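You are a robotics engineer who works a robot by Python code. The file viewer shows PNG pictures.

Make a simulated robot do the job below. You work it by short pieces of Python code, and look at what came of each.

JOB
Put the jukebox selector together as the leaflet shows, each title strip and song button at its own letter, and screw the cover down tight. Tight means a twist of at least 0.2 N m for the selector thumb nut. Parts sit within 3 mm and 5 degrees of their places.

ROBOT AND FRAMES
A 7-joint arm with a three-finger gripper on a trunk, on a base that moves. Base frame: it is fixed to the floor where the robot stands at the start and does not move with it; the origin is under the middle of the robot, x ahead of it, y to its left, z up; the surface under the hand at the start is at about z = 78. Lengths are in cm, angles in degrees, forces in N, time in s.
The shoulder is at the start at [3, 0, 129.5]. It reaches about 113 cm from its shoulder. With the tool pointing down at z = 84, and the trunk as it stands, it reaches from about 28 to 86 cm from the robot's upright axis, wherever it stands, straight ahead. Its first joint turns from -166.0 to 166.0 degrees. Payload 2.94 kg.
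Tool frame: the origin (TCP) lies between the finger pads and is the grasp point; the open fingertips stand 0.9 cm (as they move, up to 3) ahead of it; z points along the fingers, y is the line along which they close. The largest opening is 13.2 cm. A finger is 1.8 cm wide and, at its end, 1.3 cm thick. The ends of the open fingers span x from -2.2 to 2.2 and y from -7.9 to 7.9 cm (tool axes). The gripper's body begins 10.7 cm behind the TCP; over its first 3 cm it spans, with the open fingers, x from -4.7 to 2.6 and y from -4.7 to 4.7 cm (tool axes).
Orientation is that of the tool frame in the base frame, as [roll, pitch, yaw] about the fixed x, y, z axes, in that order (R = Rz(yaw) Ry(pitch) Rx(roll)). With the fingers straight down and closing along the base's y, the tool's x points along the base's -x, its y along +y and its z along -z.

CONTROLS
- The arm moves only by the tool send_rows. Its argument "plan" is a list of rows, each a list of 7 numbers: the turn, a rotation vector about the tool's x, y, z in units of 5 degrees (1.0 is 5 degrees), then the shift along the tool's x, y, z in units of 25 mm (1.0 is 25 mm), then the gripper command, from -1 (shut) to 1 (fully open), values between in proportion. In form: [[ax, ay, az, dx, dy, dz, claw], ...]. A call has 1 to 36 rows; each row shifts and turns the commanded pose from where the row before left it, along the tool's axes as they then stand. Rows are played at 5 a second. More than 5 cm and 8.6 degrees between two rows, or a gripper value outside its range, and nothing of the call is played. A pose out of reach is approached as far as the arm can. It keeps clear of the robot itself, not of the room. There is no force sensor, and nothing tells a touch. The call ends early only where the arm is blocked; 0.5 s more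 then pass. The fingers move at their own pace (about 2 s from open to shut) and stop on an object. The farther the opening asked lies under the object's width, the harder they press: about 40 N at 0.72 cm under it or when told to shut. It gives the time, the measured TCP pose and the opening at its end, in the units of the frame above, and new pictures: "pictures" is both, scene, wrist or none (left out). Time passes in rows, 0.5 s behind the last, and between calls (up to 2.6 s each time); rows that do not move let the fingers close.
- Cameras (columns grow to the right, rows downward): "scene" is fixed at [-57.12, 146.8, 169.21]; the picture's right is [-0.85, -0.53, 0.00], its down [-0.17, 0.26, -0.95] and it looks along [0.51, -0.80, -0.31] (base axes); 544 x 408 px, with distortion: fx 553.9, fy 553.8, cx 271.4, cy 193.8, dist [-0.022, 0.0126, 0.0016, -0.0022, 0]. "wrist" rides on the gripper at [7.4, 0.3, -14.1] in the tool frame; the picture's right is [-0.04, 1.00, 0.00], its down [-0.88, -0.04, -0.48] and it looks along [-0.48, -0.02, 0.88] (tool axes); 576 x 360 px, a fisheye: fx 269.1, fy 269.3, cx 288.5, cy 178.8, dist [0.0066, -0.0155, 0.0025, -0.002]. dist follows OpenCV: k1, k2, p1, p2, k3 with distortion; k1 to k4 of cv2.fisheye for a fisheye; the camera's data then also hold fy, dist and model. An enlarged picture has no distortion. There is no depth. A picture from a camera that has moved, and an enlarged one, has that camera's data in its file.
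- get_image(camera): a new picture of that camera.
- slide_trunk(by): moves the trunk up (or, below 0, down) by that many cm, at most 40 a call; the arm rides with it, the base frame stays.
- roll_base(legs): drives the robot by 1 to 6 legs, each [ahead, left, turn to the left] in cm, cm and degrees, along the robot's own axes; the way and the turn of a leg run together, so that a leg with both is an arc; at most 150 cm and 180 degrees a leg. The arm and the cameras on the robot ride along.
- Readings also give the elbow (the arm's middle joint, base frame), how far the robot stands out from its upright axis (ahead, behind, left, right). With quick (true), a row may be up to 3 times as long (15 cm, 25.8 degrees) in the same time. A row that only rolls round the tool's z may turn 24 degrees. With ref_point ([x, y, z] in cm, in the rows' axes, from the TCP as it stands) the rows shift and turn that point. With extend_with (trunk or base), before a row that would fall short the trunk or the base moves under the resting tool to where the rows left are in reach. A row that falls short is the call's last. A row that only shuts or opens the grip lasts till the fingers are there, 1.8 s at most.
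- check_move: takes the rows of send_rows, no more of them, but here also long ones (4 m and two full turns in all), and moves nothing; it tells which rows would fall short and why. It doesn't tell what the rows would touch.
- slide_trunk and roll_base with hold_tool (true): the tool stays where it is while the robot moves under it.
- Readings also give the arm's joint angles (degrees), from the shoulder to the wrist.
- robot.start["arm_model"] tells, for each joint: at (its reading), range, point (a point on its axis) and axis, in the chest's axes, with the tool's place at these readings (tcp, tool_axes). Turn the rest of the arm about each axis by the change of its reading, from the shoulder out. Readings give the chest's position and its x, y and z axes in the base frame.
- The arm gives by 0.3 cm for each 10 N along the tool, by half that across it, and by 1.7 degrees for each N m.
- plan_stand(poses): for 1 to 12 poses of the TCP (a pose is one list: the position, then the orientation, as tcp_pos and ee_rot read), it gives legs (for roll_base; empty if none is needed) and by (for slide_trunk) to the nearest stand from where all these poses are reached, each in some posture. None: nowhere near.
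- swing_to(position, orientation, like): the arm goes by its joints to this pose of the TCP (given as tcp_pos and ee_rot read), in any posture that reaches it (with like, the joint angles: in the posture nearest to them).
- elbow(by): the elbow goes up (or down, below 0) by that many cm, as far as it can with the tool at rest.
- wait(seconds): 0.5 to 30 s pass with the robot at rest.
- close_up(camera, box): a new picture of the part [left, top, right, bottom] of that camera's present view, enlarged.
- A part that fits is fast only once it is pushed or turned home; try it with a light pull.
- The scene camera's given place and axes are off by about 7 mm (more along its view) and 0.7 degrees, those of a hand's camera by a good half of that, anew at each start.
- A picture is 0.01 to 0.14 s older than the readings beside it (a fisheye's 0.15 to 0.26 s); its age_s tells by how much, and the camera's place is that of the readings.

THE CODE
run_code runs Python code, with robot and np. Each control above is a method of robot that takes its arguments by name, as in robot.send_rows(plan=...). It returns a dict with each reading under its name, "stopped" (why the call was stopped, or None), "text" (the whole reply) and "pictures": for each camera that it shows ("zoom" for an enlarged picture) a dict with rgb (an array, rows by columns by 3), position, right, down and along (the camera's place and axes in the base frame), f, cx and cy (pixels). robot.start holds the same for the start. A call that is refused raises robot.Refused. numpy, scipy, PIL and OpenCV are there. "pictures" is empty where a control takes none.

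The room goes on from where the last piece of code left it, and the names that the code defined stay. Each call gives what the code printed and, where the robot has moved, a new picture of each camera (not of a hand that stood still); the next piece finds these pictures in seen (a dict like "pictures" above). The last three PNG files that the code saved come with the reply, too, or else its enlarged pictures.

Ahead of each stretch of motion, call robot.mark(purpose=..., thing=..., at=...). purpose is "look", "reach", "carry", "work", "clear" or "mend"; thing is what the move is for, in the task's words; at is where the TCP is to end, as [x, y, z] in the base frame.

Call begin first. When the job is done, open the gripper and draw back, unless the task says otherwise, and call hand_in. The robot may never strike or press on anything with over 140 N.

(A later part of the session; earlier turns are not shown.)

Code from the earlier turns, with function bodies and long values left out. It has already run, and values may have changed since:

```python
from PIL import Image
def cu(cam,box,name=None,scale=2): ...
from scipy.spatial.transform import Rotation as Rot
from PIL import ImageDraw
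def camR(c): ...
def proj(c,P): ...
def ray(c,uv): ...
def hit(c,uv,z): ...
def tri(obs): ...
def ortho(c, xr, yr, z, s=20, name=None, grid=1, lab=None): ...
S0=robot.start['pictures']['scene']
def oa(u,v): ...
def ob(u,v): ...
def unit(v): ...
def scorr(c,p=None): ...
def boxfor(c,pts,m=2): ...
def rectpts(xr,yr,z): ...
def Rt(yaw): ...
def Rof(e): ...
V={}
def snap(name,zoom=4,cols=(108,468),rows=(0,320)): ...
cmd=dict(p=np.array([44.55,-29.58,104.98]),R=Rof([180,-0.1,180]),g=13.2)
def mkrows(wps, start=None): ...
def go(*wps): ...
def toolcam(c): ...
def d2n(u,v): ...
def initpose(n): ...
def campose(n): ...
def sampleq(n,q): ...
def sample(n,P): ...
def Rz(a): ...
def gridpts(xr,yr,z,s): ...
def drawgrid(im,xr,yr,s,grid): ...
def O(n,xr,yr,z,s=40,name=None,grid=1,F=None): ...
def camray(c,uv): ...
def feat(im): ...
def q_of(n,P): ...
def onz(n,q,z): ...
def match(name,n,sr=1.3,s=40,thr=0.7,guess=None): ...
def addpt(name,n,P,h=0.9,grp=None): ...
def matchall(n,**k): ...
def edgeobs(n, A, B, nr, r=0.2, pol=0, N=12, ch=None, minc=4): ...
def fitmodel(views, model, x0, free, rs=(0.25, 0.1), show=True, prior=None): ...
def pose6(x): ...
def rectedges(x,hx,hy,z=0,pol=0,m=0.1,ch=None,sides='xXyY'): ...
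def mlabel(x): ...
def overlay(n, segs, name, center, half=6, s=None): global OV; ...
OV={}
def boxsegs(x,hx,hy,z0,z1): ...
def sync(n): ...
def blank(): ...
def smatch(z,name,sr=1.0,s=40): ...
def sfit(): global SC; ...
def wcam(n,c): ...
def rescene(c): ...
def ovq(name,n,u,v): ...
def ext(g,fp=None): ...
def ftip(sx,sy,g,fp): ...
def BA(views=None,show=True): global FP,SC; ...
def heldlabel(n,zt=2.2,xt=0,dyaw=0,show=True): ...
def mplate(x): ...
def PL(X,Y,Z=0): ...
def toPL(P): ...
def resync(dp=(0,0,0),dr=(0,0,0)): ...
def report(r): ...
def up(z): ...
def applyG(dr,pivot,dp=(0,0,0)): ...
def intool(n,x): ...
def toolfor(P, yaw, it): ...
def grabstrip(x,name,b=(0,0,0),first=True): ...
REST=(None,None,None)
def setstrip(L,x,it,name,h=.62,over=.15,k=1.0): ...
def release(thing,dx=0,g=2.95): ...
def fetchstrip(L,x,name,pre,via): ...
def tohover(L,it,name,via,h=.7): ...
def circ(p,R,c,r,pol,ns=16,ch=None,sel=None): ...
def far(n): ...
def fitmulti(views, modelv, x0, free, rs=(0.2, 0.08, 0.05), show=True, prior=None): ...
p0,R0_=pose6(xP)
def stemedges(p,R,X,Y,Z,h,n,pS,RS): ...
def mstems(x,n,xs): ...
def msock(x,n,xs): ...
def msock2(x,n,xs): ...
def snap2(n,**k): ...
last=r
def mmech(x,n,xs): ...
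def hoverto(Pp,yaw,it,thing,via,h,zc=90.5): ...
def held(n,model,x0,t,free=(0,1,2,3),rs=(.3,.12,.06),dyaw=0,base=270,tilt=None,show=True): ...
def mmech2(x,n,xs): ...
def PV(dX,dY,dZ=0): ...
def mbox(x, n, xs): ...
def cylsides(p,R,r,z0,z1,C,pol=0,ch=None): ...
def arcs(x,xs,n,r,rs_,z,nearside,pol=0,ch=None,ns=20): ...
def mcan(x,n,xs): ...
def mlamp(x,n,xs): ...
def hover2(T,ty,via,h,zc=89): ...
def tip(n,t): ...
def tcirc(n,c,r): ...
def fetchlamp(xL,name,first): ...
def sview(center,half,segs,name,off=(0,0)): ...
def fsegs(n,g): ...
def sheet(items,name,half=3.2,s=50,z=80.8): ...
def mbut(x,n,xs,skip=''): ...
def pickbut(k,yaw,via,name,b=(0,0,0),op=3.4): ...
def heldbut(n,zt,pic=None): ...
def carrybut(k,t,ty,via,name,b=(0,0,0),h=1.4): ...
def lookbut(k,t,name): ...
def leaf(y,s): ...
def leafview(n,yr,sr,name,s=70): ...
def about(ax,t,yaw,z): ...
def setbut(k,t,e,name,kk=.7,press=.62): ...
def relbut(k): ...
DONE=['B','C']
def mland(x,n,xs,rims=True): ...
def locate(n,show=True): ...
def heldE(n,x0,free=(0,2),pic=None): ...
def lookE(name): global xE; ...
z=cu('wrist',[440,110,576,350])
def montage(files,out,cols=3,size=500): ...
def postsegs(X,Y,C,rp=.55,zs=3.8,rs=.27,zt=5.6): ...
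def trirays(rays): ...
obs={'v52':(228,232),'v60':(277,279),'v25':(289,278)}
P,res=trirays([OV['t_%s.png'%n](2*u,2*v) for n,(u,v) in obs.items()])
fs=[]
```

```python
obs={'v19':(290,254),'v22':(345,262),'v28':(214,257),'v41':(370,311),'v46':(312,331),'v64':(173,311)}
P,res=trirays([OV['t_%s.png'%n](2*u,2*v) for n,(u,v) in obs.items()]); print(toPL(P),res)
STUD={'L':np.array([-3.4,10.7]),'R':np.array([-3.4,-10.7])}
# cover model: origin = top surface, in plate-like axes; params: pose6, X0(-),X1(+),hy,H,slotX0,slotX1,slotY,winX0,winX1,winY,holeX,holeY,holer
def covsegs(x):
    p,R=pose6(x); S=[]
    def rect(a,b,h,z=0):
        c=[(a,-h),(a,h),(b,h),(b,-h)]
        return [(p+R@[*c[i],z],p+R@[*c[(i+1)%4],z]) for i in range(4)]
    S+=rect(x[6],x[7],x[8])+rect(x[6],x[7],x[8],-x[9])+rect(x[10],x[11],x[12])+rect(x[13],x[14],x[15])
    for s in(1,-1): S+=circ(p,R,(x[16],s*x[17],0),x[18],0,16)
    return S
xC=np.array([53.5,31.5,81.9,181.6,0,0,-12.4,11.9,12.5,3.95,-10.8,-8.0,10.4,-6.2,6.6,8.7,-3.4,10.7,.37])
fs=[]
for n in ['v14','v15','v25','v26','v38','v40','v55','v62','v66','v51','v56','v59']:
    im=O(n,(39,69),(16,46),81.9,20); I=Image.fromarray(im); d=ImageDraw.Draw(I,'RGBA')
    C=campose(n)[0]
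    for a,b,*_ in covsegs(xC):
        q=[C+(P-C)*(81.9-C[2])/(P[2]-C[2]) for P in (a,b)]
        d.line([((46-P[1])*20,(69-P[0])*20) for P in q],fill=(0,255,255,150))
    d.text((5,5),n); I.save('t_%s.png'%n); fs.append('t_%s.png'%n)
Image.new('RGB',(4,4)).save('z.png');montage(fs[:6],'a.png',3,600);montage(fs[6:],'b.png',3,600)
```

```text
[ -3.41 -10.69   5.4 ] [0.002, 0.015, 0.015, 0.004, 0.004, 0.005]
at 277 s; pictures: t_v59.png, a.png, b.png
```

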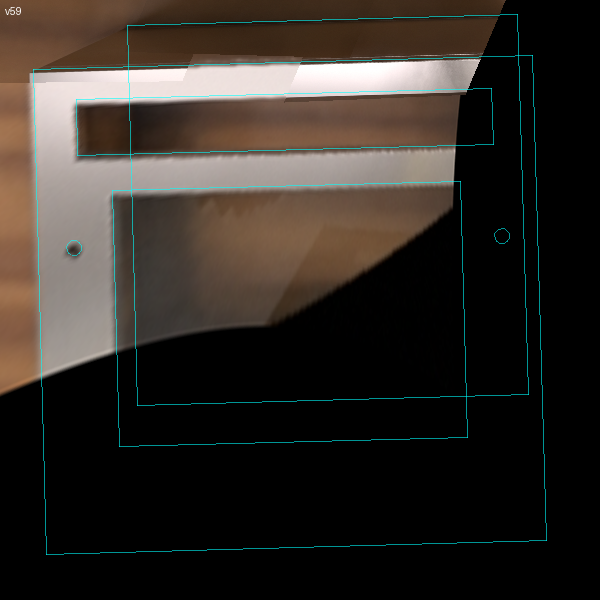

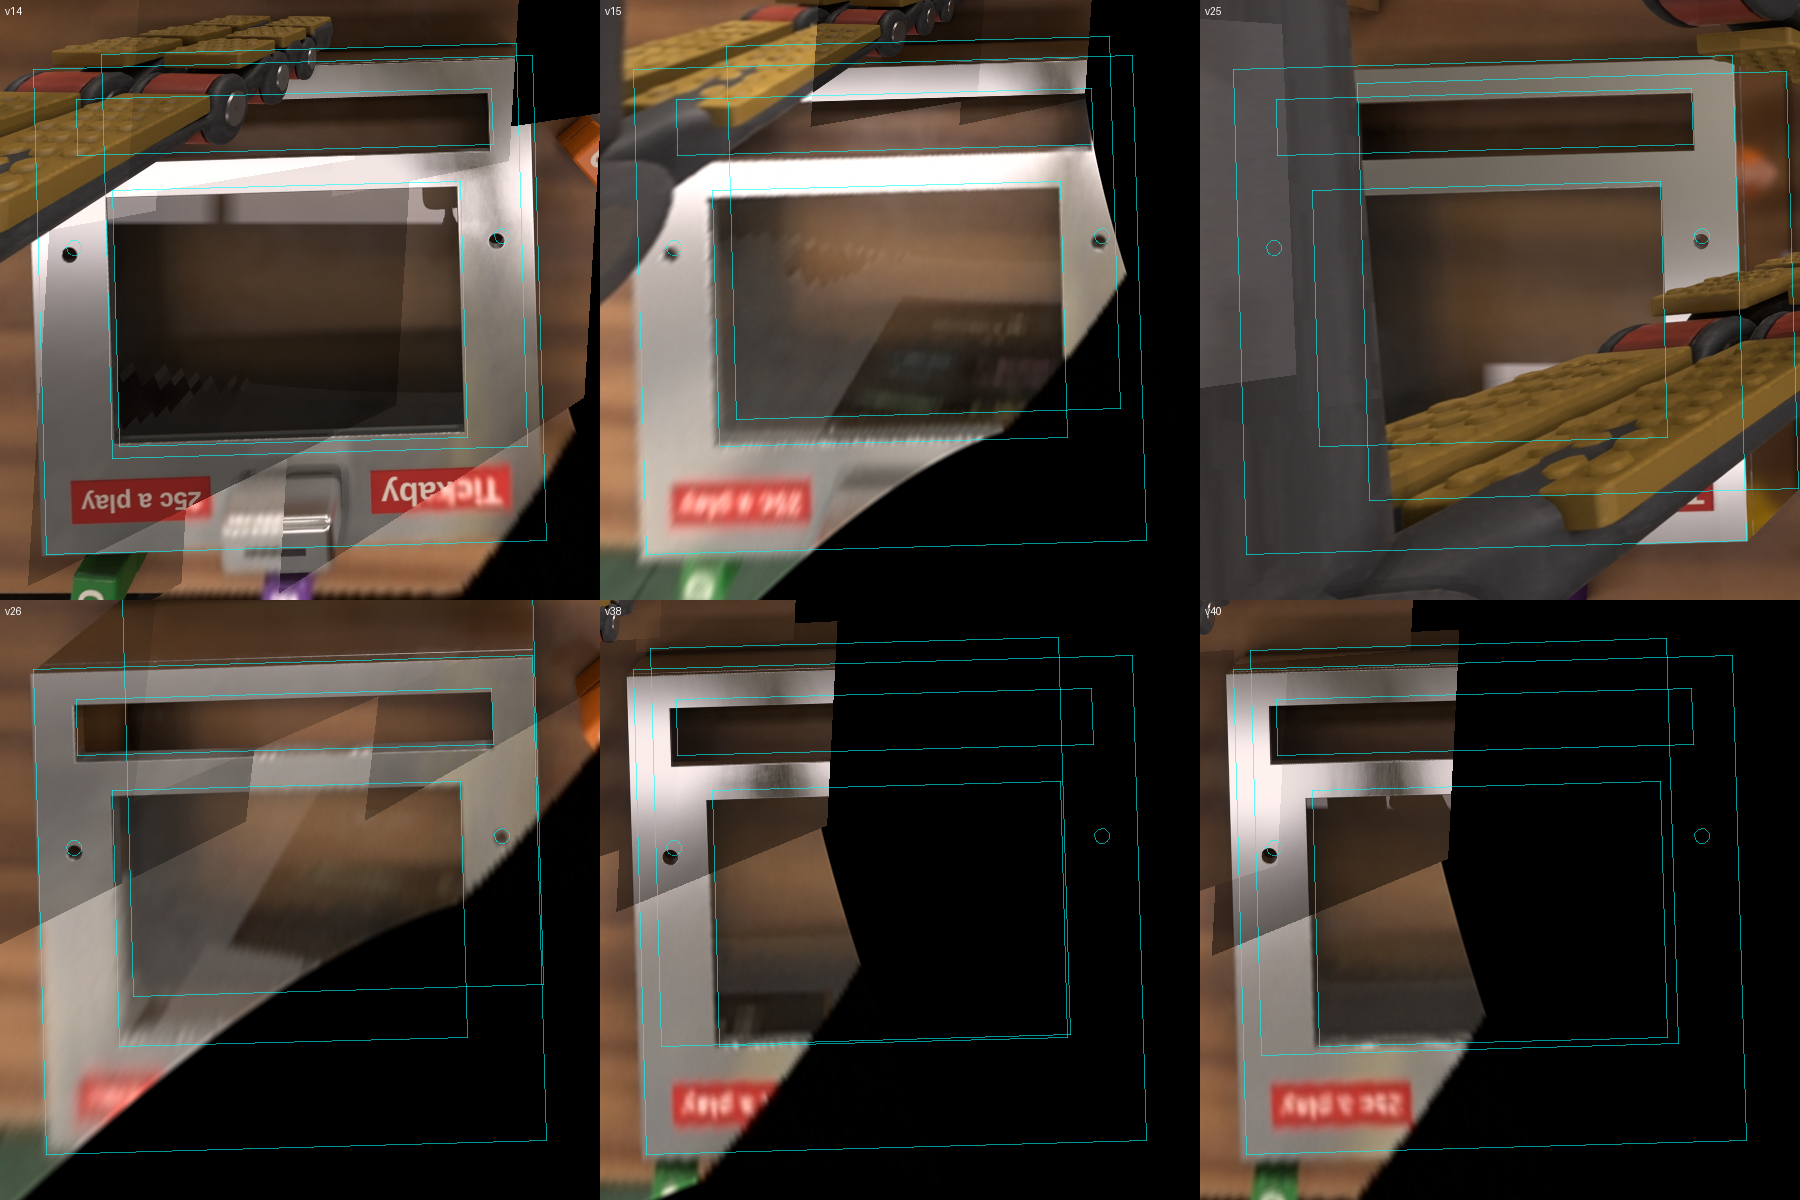

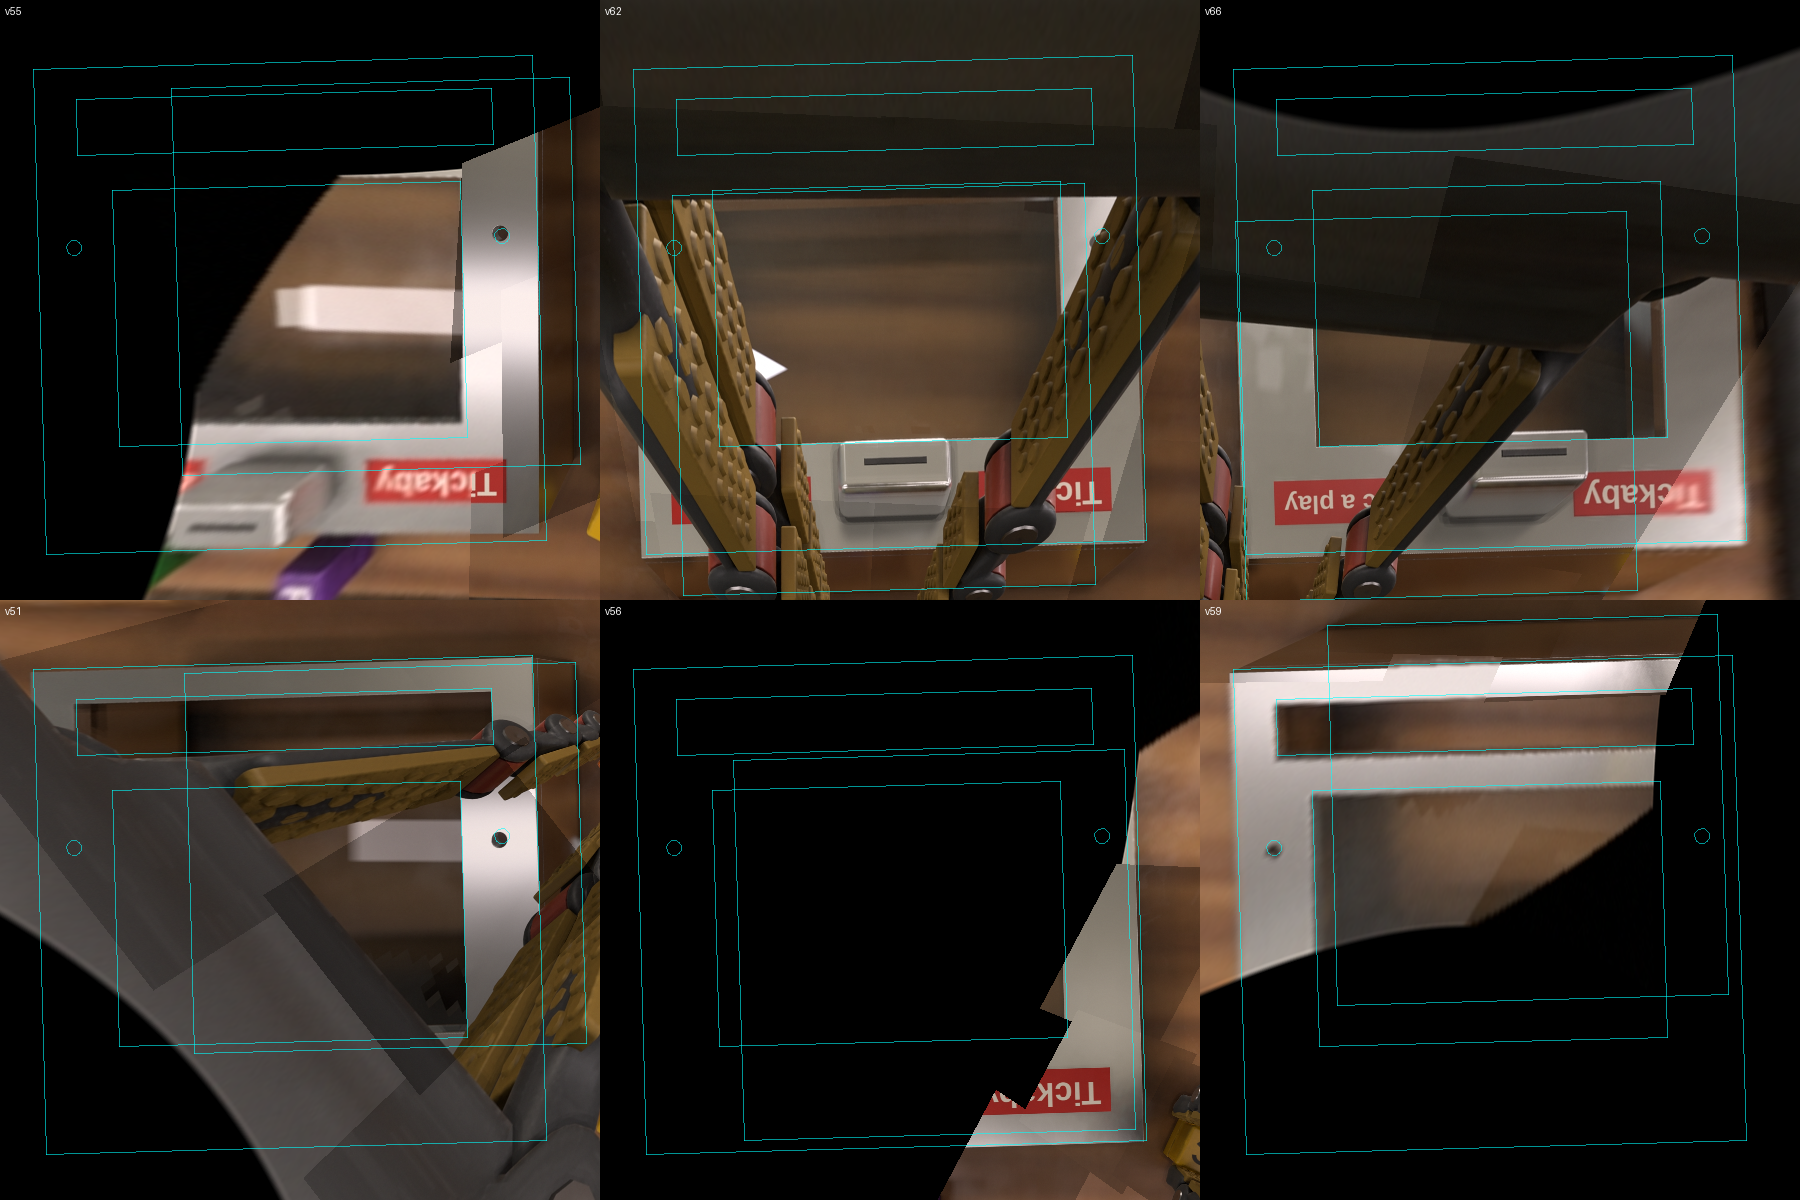

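```python
def mcov(x,n,xs,parts='oswh'):
    p,R=pose6(x); E=[]
    def rect(a,b,h,m=.25,z=0):
        out=[]
        for (A,B,u) in [((a,-h+m),(a,h-m),(-1,0)),((b,-h+m),(b,h-m),(1,0)),((a+m,h),(b-m,h),(0,1)),((a+m,-h),(b-m,-h),(0,-1))]:
            A=np.array([*A,z]);B=np.array([*B,z]); k=1 if (u[1]!=0 and h>10 and b-a<4) else 4
            for i in range(k): out.append((p+R@(A+(B-A)*i/k),p+R@(A+(B-A)*(i+1)/k),R@np.array([*u,0.]),0,None))
        return out
    if 'o' in parts: E+=rect(x[6],x[7],x[8])
    if 's' in parts: E+=rect(x[10],x[11],x[12])
    if 'w' in parts: E+=rect(x[13],x[14],x[15])
    if 'h' in parts:
        for s in(1,-1): E+=circ(p,R,(x[16],s*x[17],0),x[18],0,16)
    return E
x0=xC.copy(); x0[0]=53.2; x0[1]=31.6; x0[6]=-12.5; x0[7]=11.6; x0[14]=6.1;x0[10]=-10.85;x0[11]=-7.95
for vs in (['v14'],['v26'],['v25'],['v51'],['v40']):
    fitmulti(vs,mcov,x0,[0,1,3,6,7,8,10,11,12,13,14,15,18]+([2] if vs[0] in('v14','v26') else []),rs=(.3,.15,.06),prior={i:.5 for i in [6,7,8,10,11,12,13,14,15]})
xC=fitmulti(['v14','v26','v25','v62','v51','v66'],mcov,x0,[0,1,2,3,6,7,8,10,11,12,13,14,15,18],rs=(.3,.2,.12))
```

```text
fit [53.202, 31.768, 81.866, 181.825, 0.0, 0.0, -12.488, 11.627, 12.577, 3.95, -10.834, -7.91, 10.505, -6.214, 6.108, 8.791, -3.4, 10.7, 0.384] n 491 inl 447 med 0.006
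fit [53.261, 31.572, 81.838, 181.879, 0.0, 0.0, -12.422, 11.662, 12.589, 3.95, -10.768, -7.907, 10.485, -6.151, 5.988, 8.78, -3.4, 10.7, 0.341] n 385 inl 356 med 0.004
fit [53.241, 31.561, 81.9, 181.683, 0.0, 0.0, -12.482, 11.657, 12.592, 3.95, -10.83, -7.947, 10.49, -6.187, 6.048, 8.802, -3.4, 10.7, 0.374] n 299 inl 290 med 0.002
fit [53.304, 31.651, 81.9, 181.724, 0.0, 0.0, -12.483, 11.798, 12.598, 3.95, -10.827, -8.028, 10.509, -6.057, 6.163, 8.824, -3.4, 10.7, 0.397] n 260 inl 242 med 0.002
Traceback (most recent call last):
  File "code99", line 17, in <module>
    fitmulti(vs,mcov,x0,[0,1,3,6,7,8,10,11,12,13,14,15,18]+([2] if vs[0] in('v14','v26') else []),rs=(.3,.15,.06),prior={i:.5 for i in [6,7,8,10,11,12,13,14,15]})
    ~~~~~~~~^^^^^^^^^^^^^^^^^^^^^^^^^^^^^^^^^^^^^^^^^^^^^^^^^^^^^^^^^^^^^^^^^^^^^^^^^^^^^^^^^^^^^^^^^^^^^^^^^^^^^^^^^^^^^^^^^^^^^^^^^^^^^^^^^^^^^^^^^^^^^^^^^^^^^^
  File "code37", line 29, in fitmulti
    s=least_squares(f,x[free],loss='cauchy',f_scale=0.015); x[free]=s.x
  File "code37", line 25, in f
    M=modelv(xx,n,xs); A=np.array([e[0] for e in M])[ki]; B=np.array([e[1] for e in M])[ki]
                         ~~~~~~~~~~~~~~~~~~~~~~~~~~~^^^^
IndexError: index 68 is out of bounds for axis 0 with size 68
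at 277 s; pictures: none, as the robot has not moved
```

```python
def mcov(x,n,xs,parts='oswh'):
    p,R=pose6(x); E=[]
    def rect(a,b,h,m=.25,z=0,ks=4):
        out=[]
        for (A,B,u) in [((a,-h+m),(a,h-m),(-1,0)),((b,-h+m),(b,h-m),(1,0)),((a+m,h),(b-m,h),(0,1)),((a+m,-h),(b-m,-h),(0,-1))]:
            A=np.array([*A,z]);B=np.array([*B,z]); k=ks if u[1]!=0 else 4
            for i in range(k): out.append((p+R@(A+(B-A)*i/k),p+R@(A+(B-A)*(i+1)/k),R@np.array([*u,0.]),0,None))
        return out
    if 'o' in parts: E+=rect(x[6],x[7],x[8])
    if 's' in parts: E+=rect(x[10],x[11],x[12],ks=1)
    if 'w' in parts: E+=rect(x[13],x[14],x[15])
    if 'h' in parts:
        for s in(1,-1): E+=circ(p,R,(x[16],s*x[17],0),x[18],0,16)
    return E
xC=np.array([53.24,31.65,81.87,181.8,0,0,-12.48,11.65,12.6,3.9,-10.84,-7.94,10.5,-6.2,6.07,8.8,-3.4,10.7,.38])
for n in ['v14','v26','v25','v51','v62','v66','v40']:
    print(n,end=' '); x=fitmulti([n],mcov,xC,[0,1,2,3],rs=(.3,.15,.06),show=False); print(x[:4])
    globals()['xC_'+n]=x
def chutesegs(x,c): 
    p,R=pose6(x); return boxsegs([*(p+R@[c[0],0,0]),x[3],x[4],x[5]],c[1],c[2],0,c[3])
ch=[9,1.3,2.6,2.0]
for n,f in [('v62','a.png'),('v66','b.png')]:
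    x=globals()['xC_'+n]; p,R=pose6(x); overlay(n,covsegs(x)+chutesegs(x,ch),f,p+R@[9,0,1],4.5)
p,R=pose6(xC); sview(p+R@[9,0,1],3.5,covsegs(xC)+chutesegs(xC,ch),'c.png')
```

```text
v14 [ 53.2   31.77  81.85 181.83]
v26 [ 53.17  31.59  81.81 181.87]
v25 [ 53.24  31.56  81.9  181.69]
v51 [ 53.3   31.63  81.91 181.73]
v62 [ 53.15  31.73  81.85 181.83]
v66 [ 53.17  31.57  81.79 181.69]
v40 [ 53.27  31.71  82.05 181.8 ]
at 277 s; pictures: a.png, b.png, c.png
```

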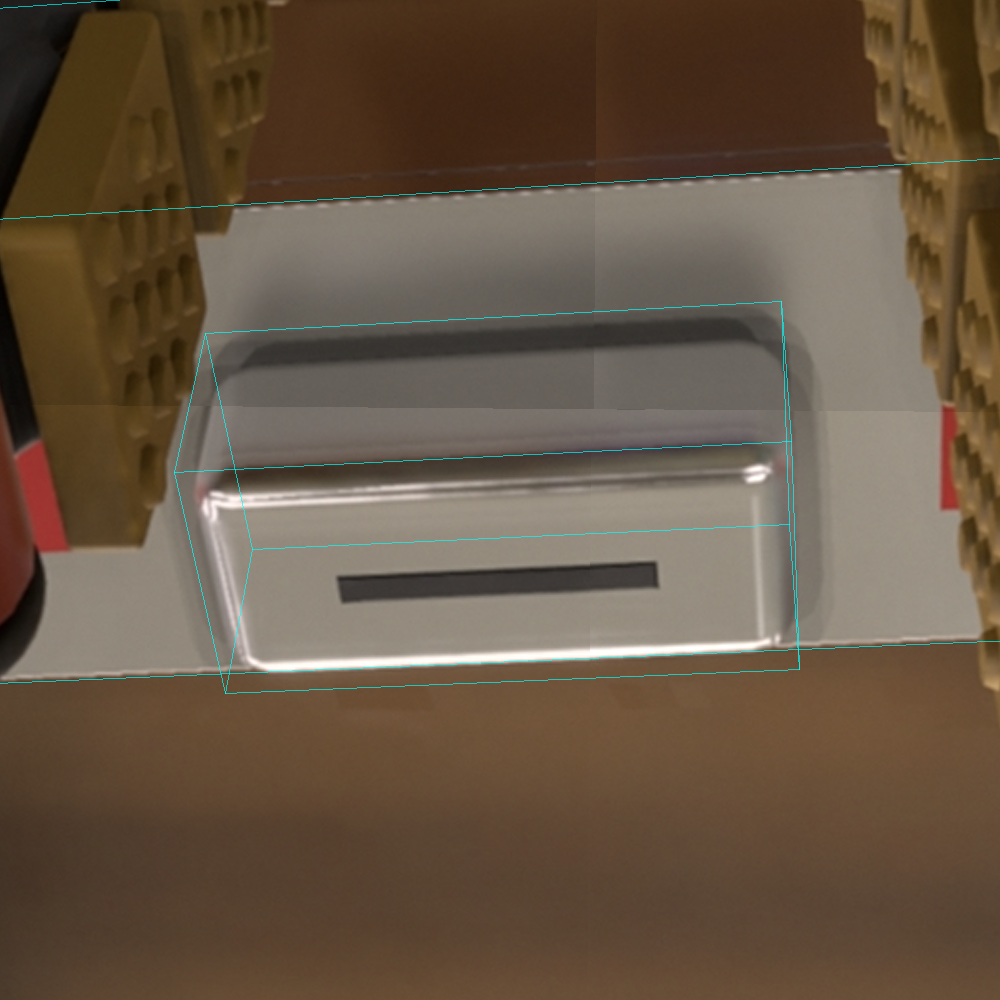

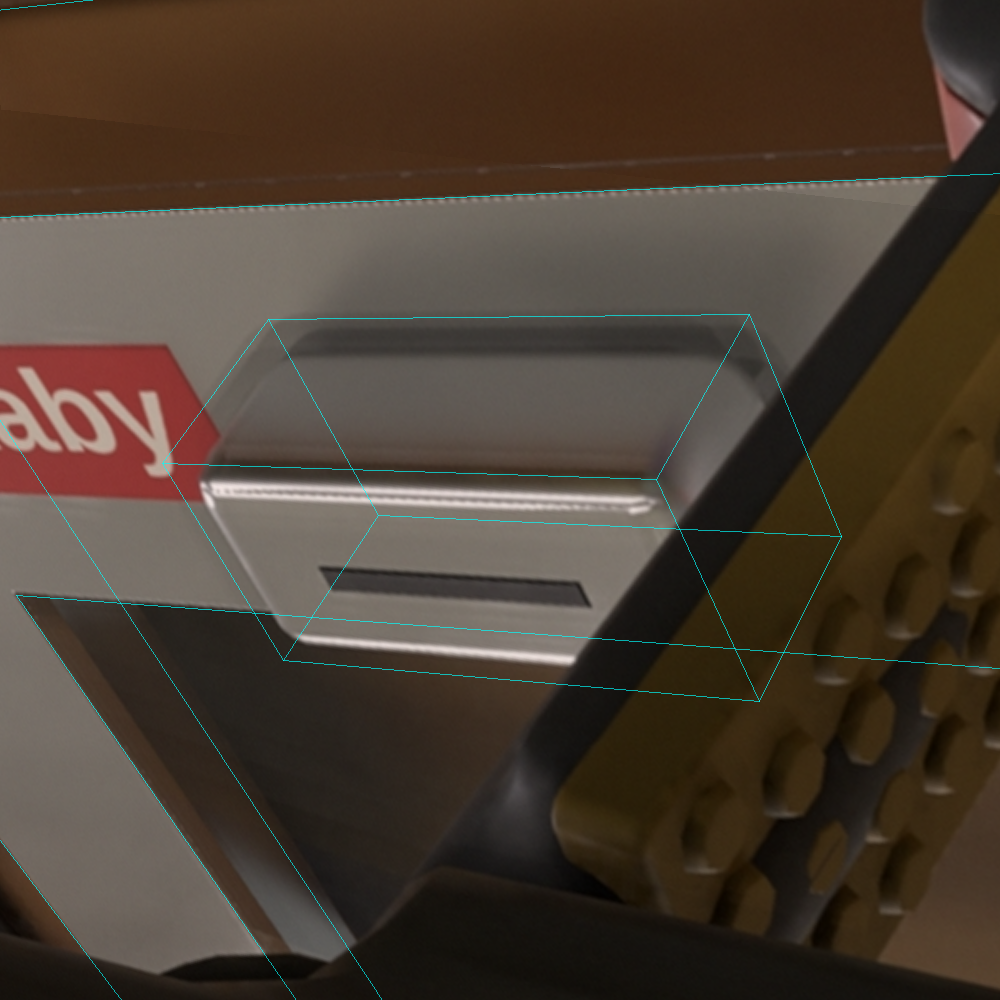

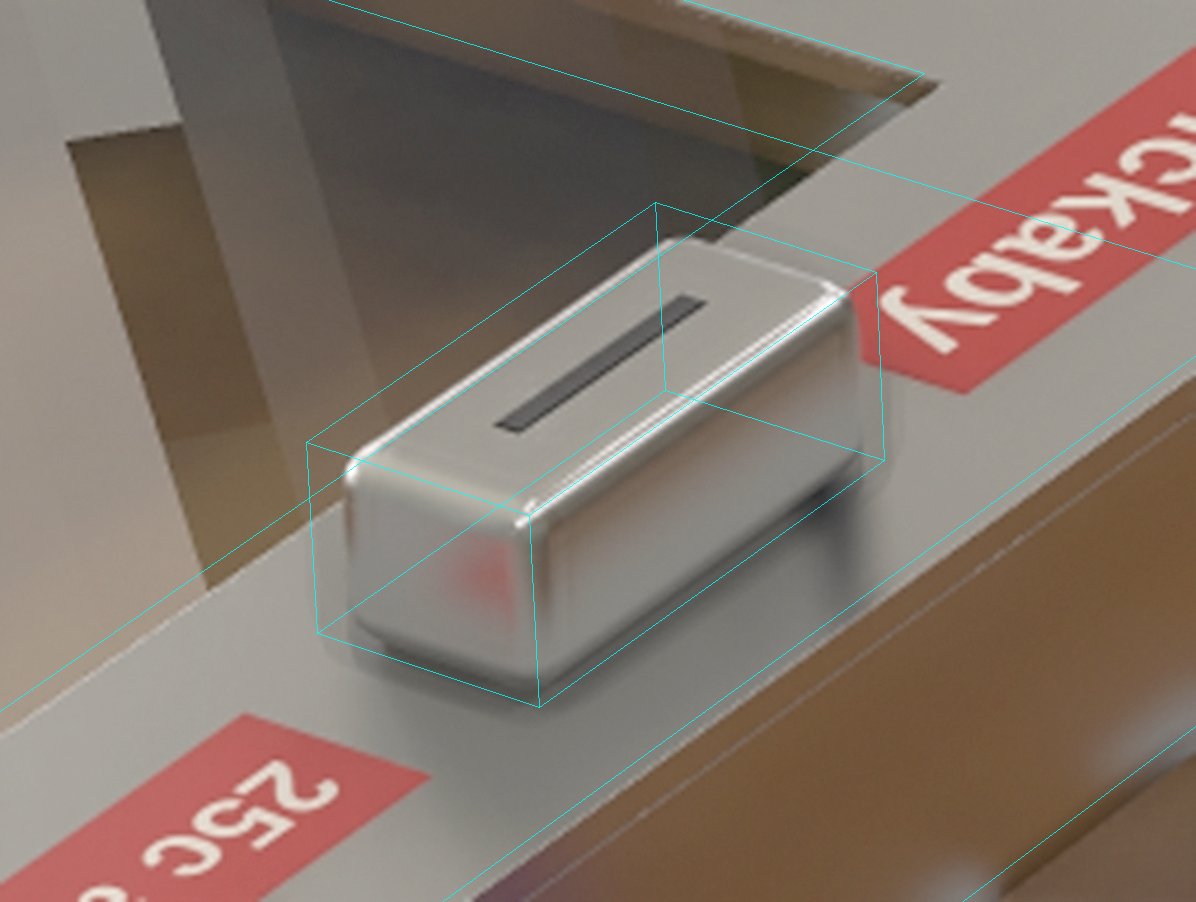

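```python
xC[:4]=[53.2,31.66,81.86,181.78]; CH=[9,1.2,2.5,2.0]
pC,RC=pose6(xC); GC=pC+RC@[9,0,3.22]; print(GC)
robot.mark(purpose='clear',thing='song button E',at=up(89.5))
go((cmd['p']+[0,0,.65],None,None),(cmd['p']+[0,0,.75],None,3.3),REST,(up(89.5),None,None,2.2)); DONE.append('E')
robot.mark(purpose='reach',thing='cover',at=list(GC))
go(((43.8,-2,90.7),None,4.0,3.2),((44.1,26,90.5),91.78,None),(GC+[0,-1.2,4.4],None,None,3),(GC+[0,0,2.6],None,None,1.2),REST,REST)
snap('v72',cols=(40,540),rows=(0,320)); initpose('v72')
x=fitmulti(['v72'],mcov,xC,[0,1,2,3],rs=(.35,.15,.06)); xC_v72=x
print(V['v72']['p']-cmd['p'],Rot.from_matrix(V['v72']['R']@cmd['R'].T).as_rotvec(degrees=True))
p,R=pose6(x); Image.new('RGB',(4,4)).save('z.png'); overlay('v72',covsegs(x)+chutesegs(x,CH),'a.png',p+R@[4,0,0],16)
```

```text
[44.2  31.38 85.08]
t 278.1 tcp [43.76, -8.2, 89.62] [-179.9, 8.1, 94.9] gap 3.25 err [-0.01  0.15  0.12] [-0.11  0.09 -0.08] stop None J [26.2, -0.9, 40.2, 110.8, -15.6, 26.4, 72.8]
t 282.0 tcp [44.43, 31.56, 87.66] [-180.0, 0.2, 91.7] gap 4.01 err [ 0.23  0.18 -0.02] [-0.2  -0.01 -0.08] stop None J [-24.9, 0.6, 42.2, 108.7, -0.1, 28.4, 113.3]
v72 cam in tool [  7.4    0.31 -13.96] [[-0.0425, 0.9991, 0.0035], [-0.8797, -0.0358, -0.4742], [-0.4737, -0.0232, 0.8804]] 15 10.4
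fit [53.268, 31.565, 81.857, 181.736, 0.0, 0.0, -12.48, 11.65, 12.6, 3.9, -10.84, -7.94, 10.5, -6.2, 6.07, 8.8, -3.4, 10.7, 0.38] n 491 inl 461 med 0.012
[ 0.21  0.19 -0.09] [-0.13  0.11 -0.05]
at 282 s; pictures: scene, wrist, a.png
```

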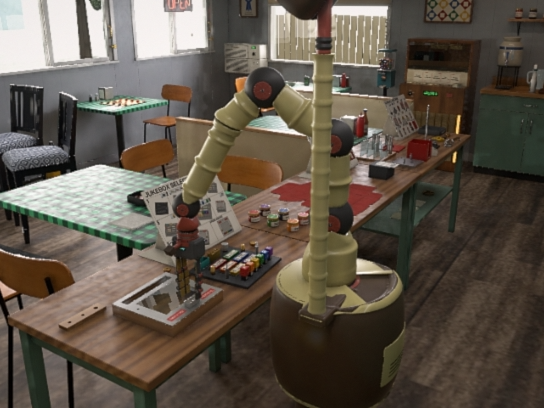

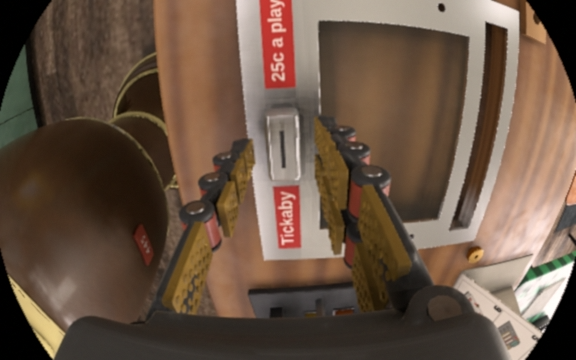

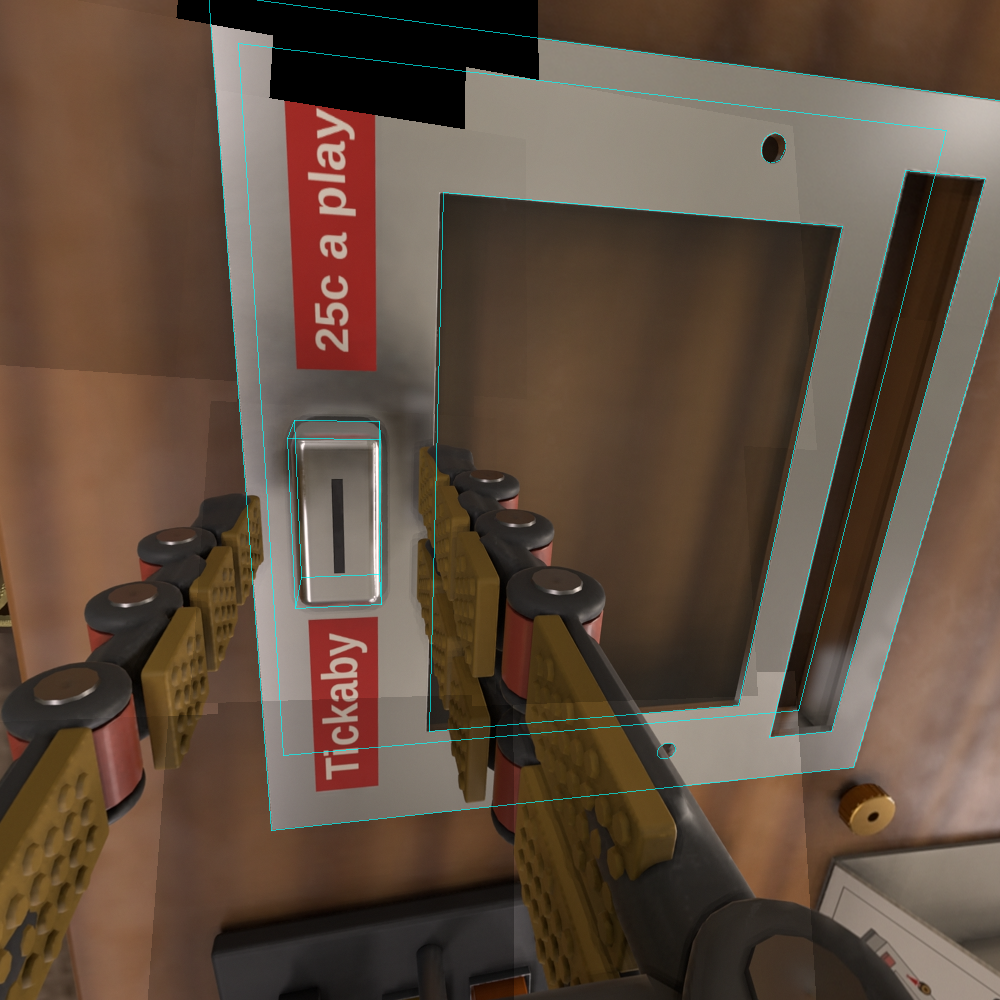

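```python
G2=GC+[-.1,-.2,0.02]
go((G2+[0,0,1.3],None,None,1.3),(G2,None,None,.65),REST,(None,None,1.55))
print(last['finger_gap'])
assert last['finger_gap']>2.0
def heldcov(n,x0,free=(0,1,2,3,4,5),rs=(.35,.15,.06),pic='a.png',parts='oswh'):
    x=fitmulti([n],lambda x,n,xs:mcov(x,n,xs,parts),x0,list(free),rs=rs,show=False)
    fitmulti([n],lambda x,n,xs:mcov(x,n,xs,parts),x,list(free),rs=(.06,))
    p,R=pose6(x); v=V[n]; t=v['R'].T@(p-v['p']); Rr=v['R'].T@R
    print('in tool',t,'chute',t+Rr@[9,0,0],Rot.from_matrix(Rr@(Rt(90).T@Rz(180)).T).as_rotvec(degrees=True))
    if pic: Image.new('RGB',(4,4)).save('z.png'); overlay(n,covsegs(x)+chutesegs(x,CH),pic,p+R@[4,0,0],16)
    return x,t,Rr
snap('v73',cols=(140,560),rows=(0,300)); initpose('v73')
x,tC,RrC=heldcov('v73',xC_v72)
```

```text
t 284.3 tcp [44.08, 31.31, 85.15] [179.9, 0.2, 91.8] gap 2.41 err [-0.02  0.13  0.05] [-0.2  -0.11  0.02] stop None J [-24.7, 2.6, 44.1, 108.1, -0.1, 25.0, 113.1]
2.41
v73 cam in tool [  7.27   0.35 -14.04] [[-0.0437, 0.999, 0.002], [-0.8795, -0.0375, -0.4744], [-0.4739, -0.0225, 0.8803]] 12 7.7
fit [53.056, 31.633, 81.876, 181.81, 0.013, 0.092, -12.48, 11.65, 12.6, 3.9, -10.84, -7.94, 10.5, -6.2, 6.07, 8.8, -3.4, 10.7, 0.38] n 500 inl 481 med 0.01
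in tool [0.1  8.96 3.25] chute [ 0.1  -0.04  3.26] [-0.07  0.12 -0.01]
at 284 s; pictures: scene, wrist, a.png
```

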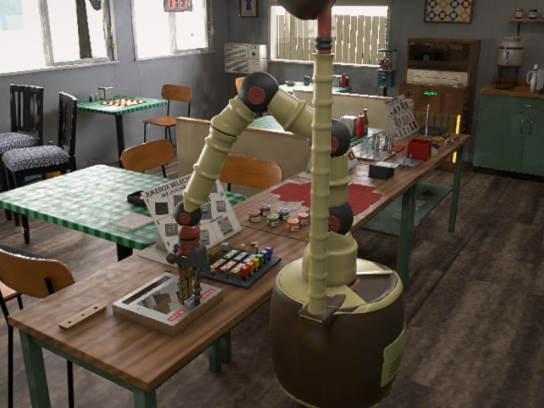

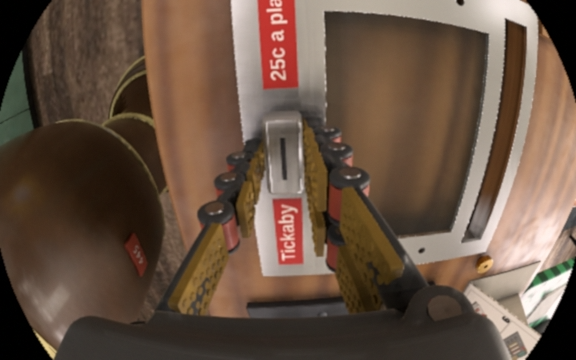

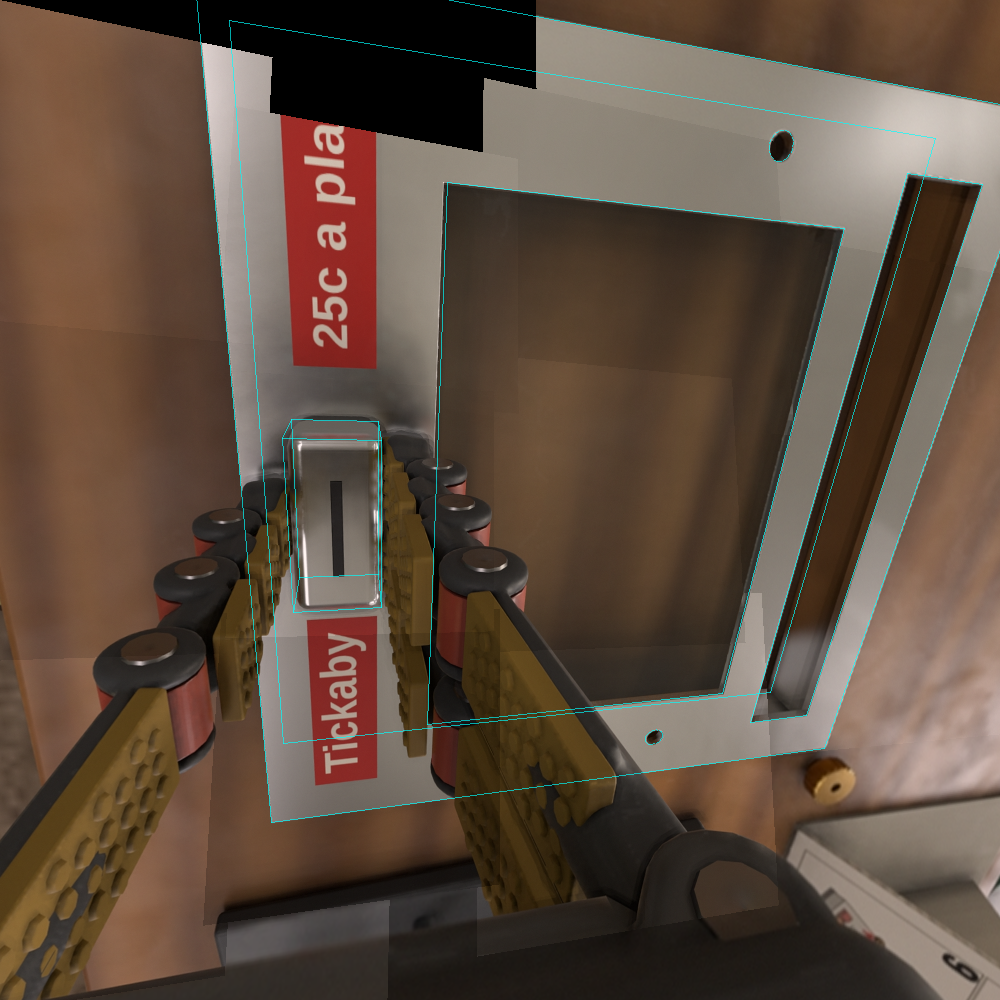

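```python
def covpose(n,t,Rr):
    v=V[n]; p=v['p']+v['R']@t; e=Rot.from_matrix(v['R']@Rr).as_euler('xyz',degrees=True); x=xC.copy(); x[:6]=[*p,e[2],e[0],e[1]]; return x
TC=PL(9,0,3.9+3.26)
robot.mark(purpose='carry',thing='cover',at=list(TC))
go((up(cmd['p'][2]+1.0),None,None,.5),(up(cmd['p'][2]+4),None,None,1.0),REST,REST)
snap('v74',cols=(140,560),rows=(0,300)); initpose('v74')
x,tC1,RrC1=heldcov('v74',covpose('v74',tC,RrC),rs=(.6,.3,.15,.06))
sview(x[:3],14,covsegs(x),'b.png')
```

```text
t 285.9 tcp [44.1, 31.48, 89.07] [-179.6, 0.1, 91.8] gap 2.41 err [-0.    0.3  -0.03] [-0.11  0.4   0.02] stop None J [-24.7, -0.9, 41.2, 109.5, 0.1, 30.2, 113.0]
v74 cam in tool [  7.32   0.4  -14.1 ] [[-0.0463, 0.9989, -0.0016], [-0.8778, -0.0414, -0.4773], [-0.4768, -0.0207, 0.8787]] 12 7.1
fit [53.086, 31.781, 85.564, -178.302, -0.006, -1.489, -12.48, 11.65, 12.6, 3.9, -10.84, -7.94, 10.5, -6.2, 6.07, 8.8, -3.4, 10.7, 0.38] n 494 inl 480 med 0.009
in tool [0.09 8.96 3.46] chute [ 0.09 -0.04  3.28] [1.12 0.14 0.03]
at 286 s; pictures: scene, wrist, a.png, b.png
```

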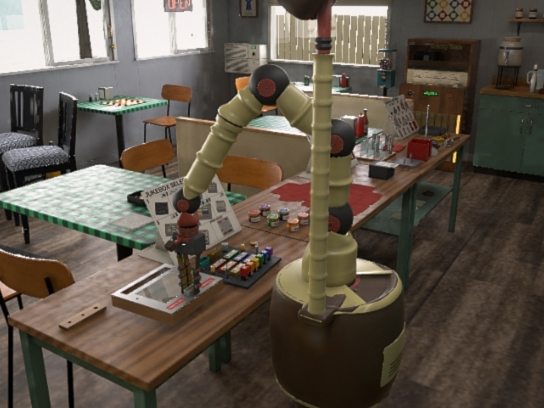

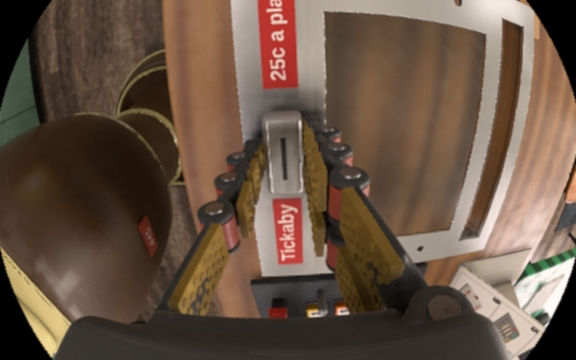

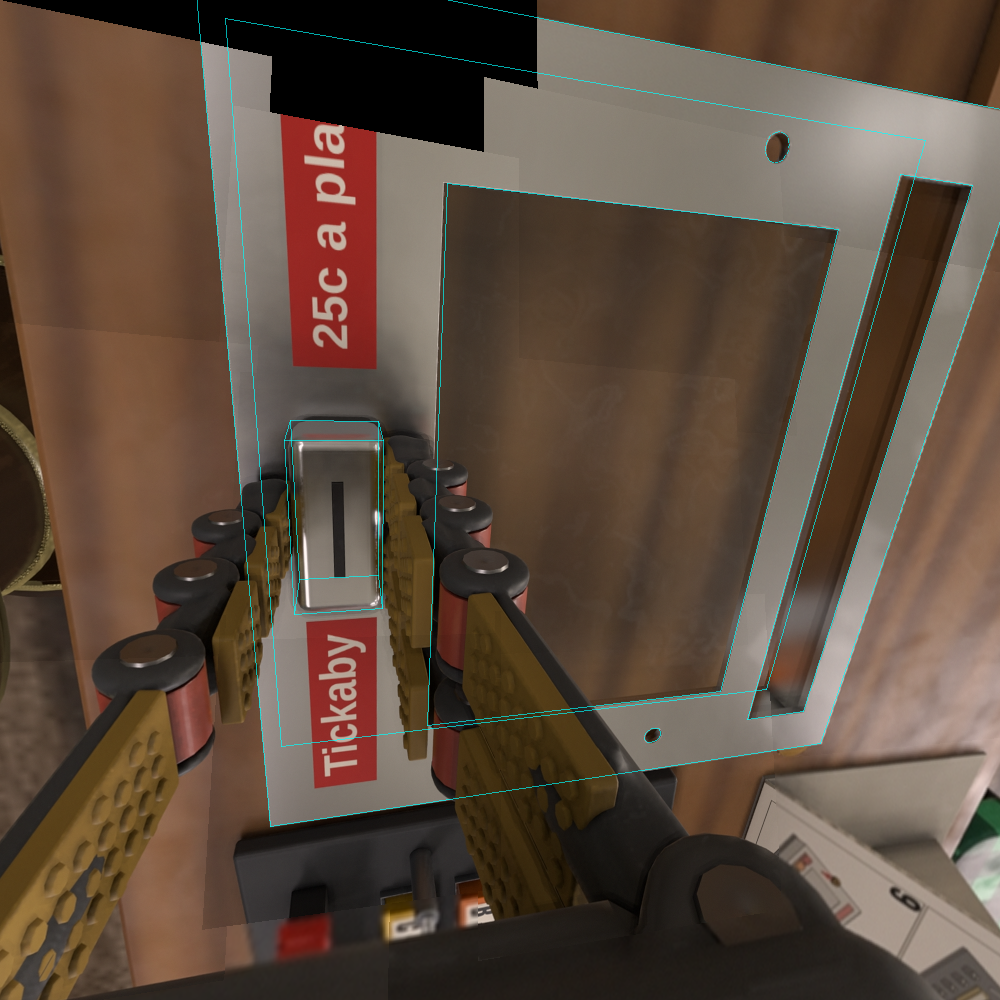

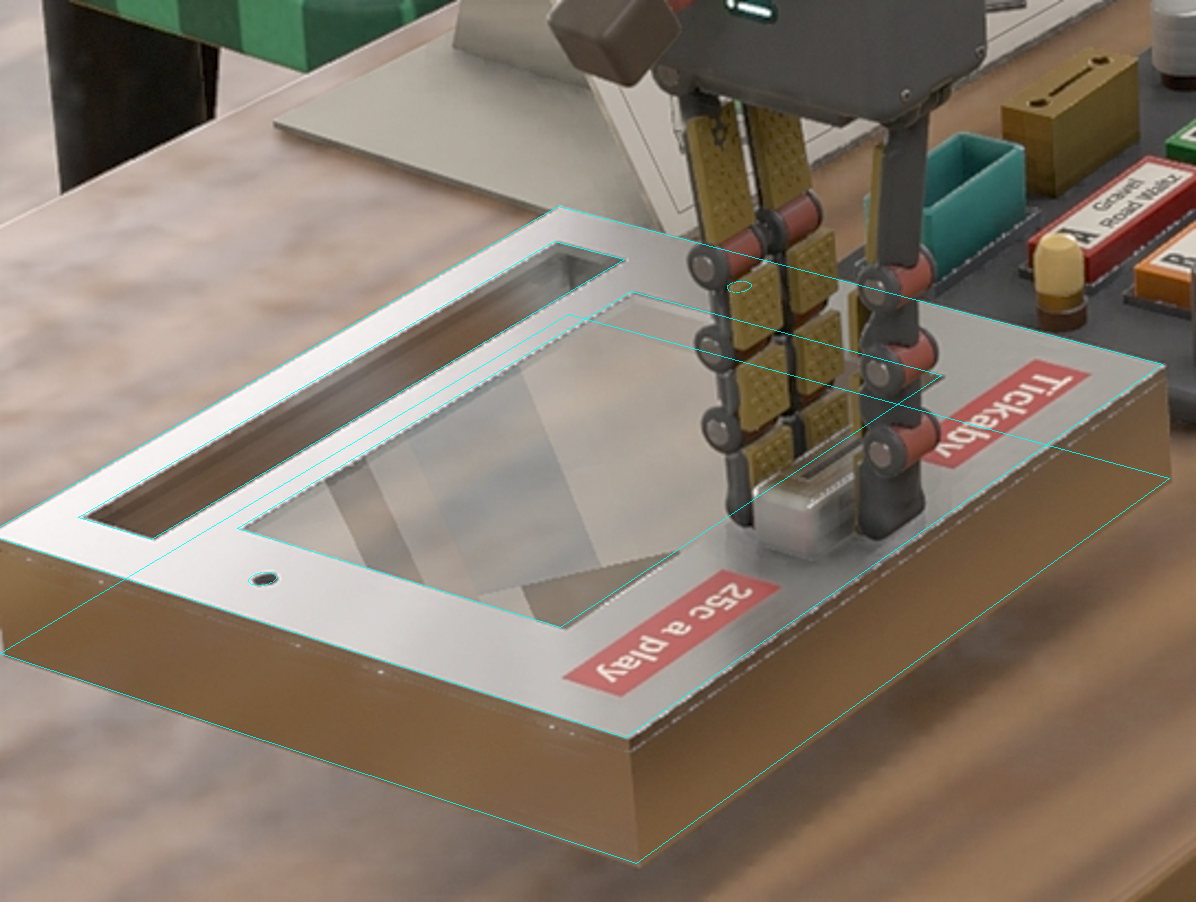

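```python
def Rx(a): return Rot.from_euler('x',a,degrees=True).as_matrix()
def toolforcov(p,th,comp=1.):
    Rn=Rz(th)@RrC1.T                     # tool that makes the cover level
    R0t=Rt(th-90); rv=Rot.from_matrix(R0t.T@Rn).as_rotvec()
    Rn=R0t@Rot.from_rotvec(rv*comp).as_matrix()
    return np.array(p)-Rn@tC1, Rn@Rx(-.35*comp)
pa=cmd['p']+cmd['R']@tC1; pb=PL(0,0,3.9); print(pa,pb)
wps=[]; N=28
ss=lambda s:s*s*(3-2*s)
prof=np.cumsum(np.minimum(1,np.minimum(np.arange(1,N+1),np.arange(N,0,-1))/5.5)); prof/=prof[-1]
for i in range(N):
    s=prof[i]; u=np.clip((i+1-4)/(N-4),0,1); u=ss(u)
    p=pa+(pb-pa)*u; p[2]=pa[2]+(90.7-pa[2])*min(1,(i+1)/5)
    P,R=toolforcov(p,181.78+183.04*s,min(1,(i+1)/4)); wps.append((P,R,None))
for h in (6.6,5.4,4.3,3.4,2.8,2.5):
    P,R=toolforcov(pb+[0,0,h],4.82); wps.append((P,R,None))
rows,end=mkrows(wps); print(len(rows)); print(np.abs(np.array(rows)).max(0))
r=robot.check_move(plan=rows[:36]); print(r['text'])
```

```text
[53.06 31.55 85.64] [52.68 -2.64 83.18]
34
[0.08 0.04 1.56 0.84 0.8  0.48 0.77]
every row is in reach
at 286 s; pictures: scene, wrist
```

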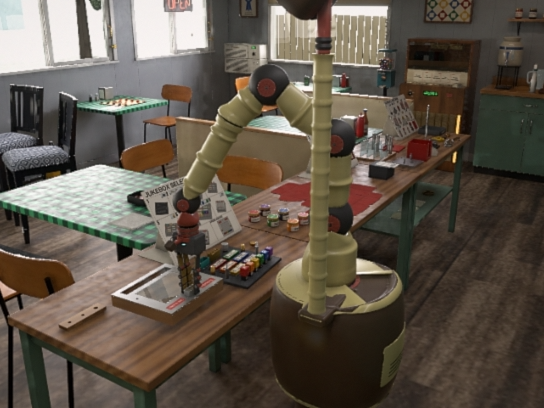

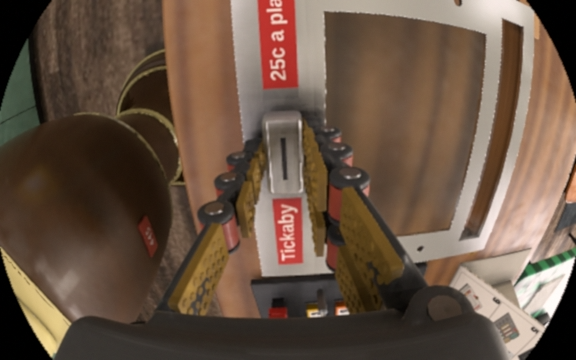

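```python
w=wps[:28]+[(*toolforcov(pb+[0,0,h],4.82),None) for h in (6.7,6.1)]+[REST,REST]
go(*w)
snap('v75',cols=(140,560),rows=(0,300)); initpose('v75')
x,tC2,RrC2=heldcov('v75',covpose('v75',tC1,RrC1),rs=(.4,.2,.06))
print(toPL(x[:3]))
def posts(C): return postsegs(*STUD['L'],C,.58,3.5,.2,5.4)+postsegs(*STUD['R'],C,.58,3.5,.2,5.4)
sview(PL(0,0,5),14,covsegs(x)+posts(scorr(S0)['position']),'b.png')
```

```text
t 293.2 tcp [61.5, -1.64, 92.71] [178.6, 0.5, -85.4] gap 2.41 err [-0.17  0.16  0.15] [ 0.36 -0.04 -0.25] stop None J [15.8, 15.9, 32.7, 86.7, -0.1, 45.9, -110.2]
v75 cam in tool [  7.59   0.31 -14.04] [[-0.0421, 0.9991, 0.0006], [-0.8788, -0.0367, -0.4758], [-0.4753, -0.0205, 0.8796]] 12 7.2
fit [52.513, -2.52, 89.385, 4.59, 0.312, -0.091, -12.48, 11.65, 12.6, 3.9, -10.84, -7.94, 10.5, -6.2, 6.07, 8.8, -3.4, 10.7, 0.38] n 497 inl 443 med 0.009
in tool [0.09 8.94 3.52] chute [ 0.09 -0.06  3.29] [1.46 0.17 0.06]
[-0.16  0.13 10.11]
at 293 s; pictures: scene, wrist, a.png, b.png
```

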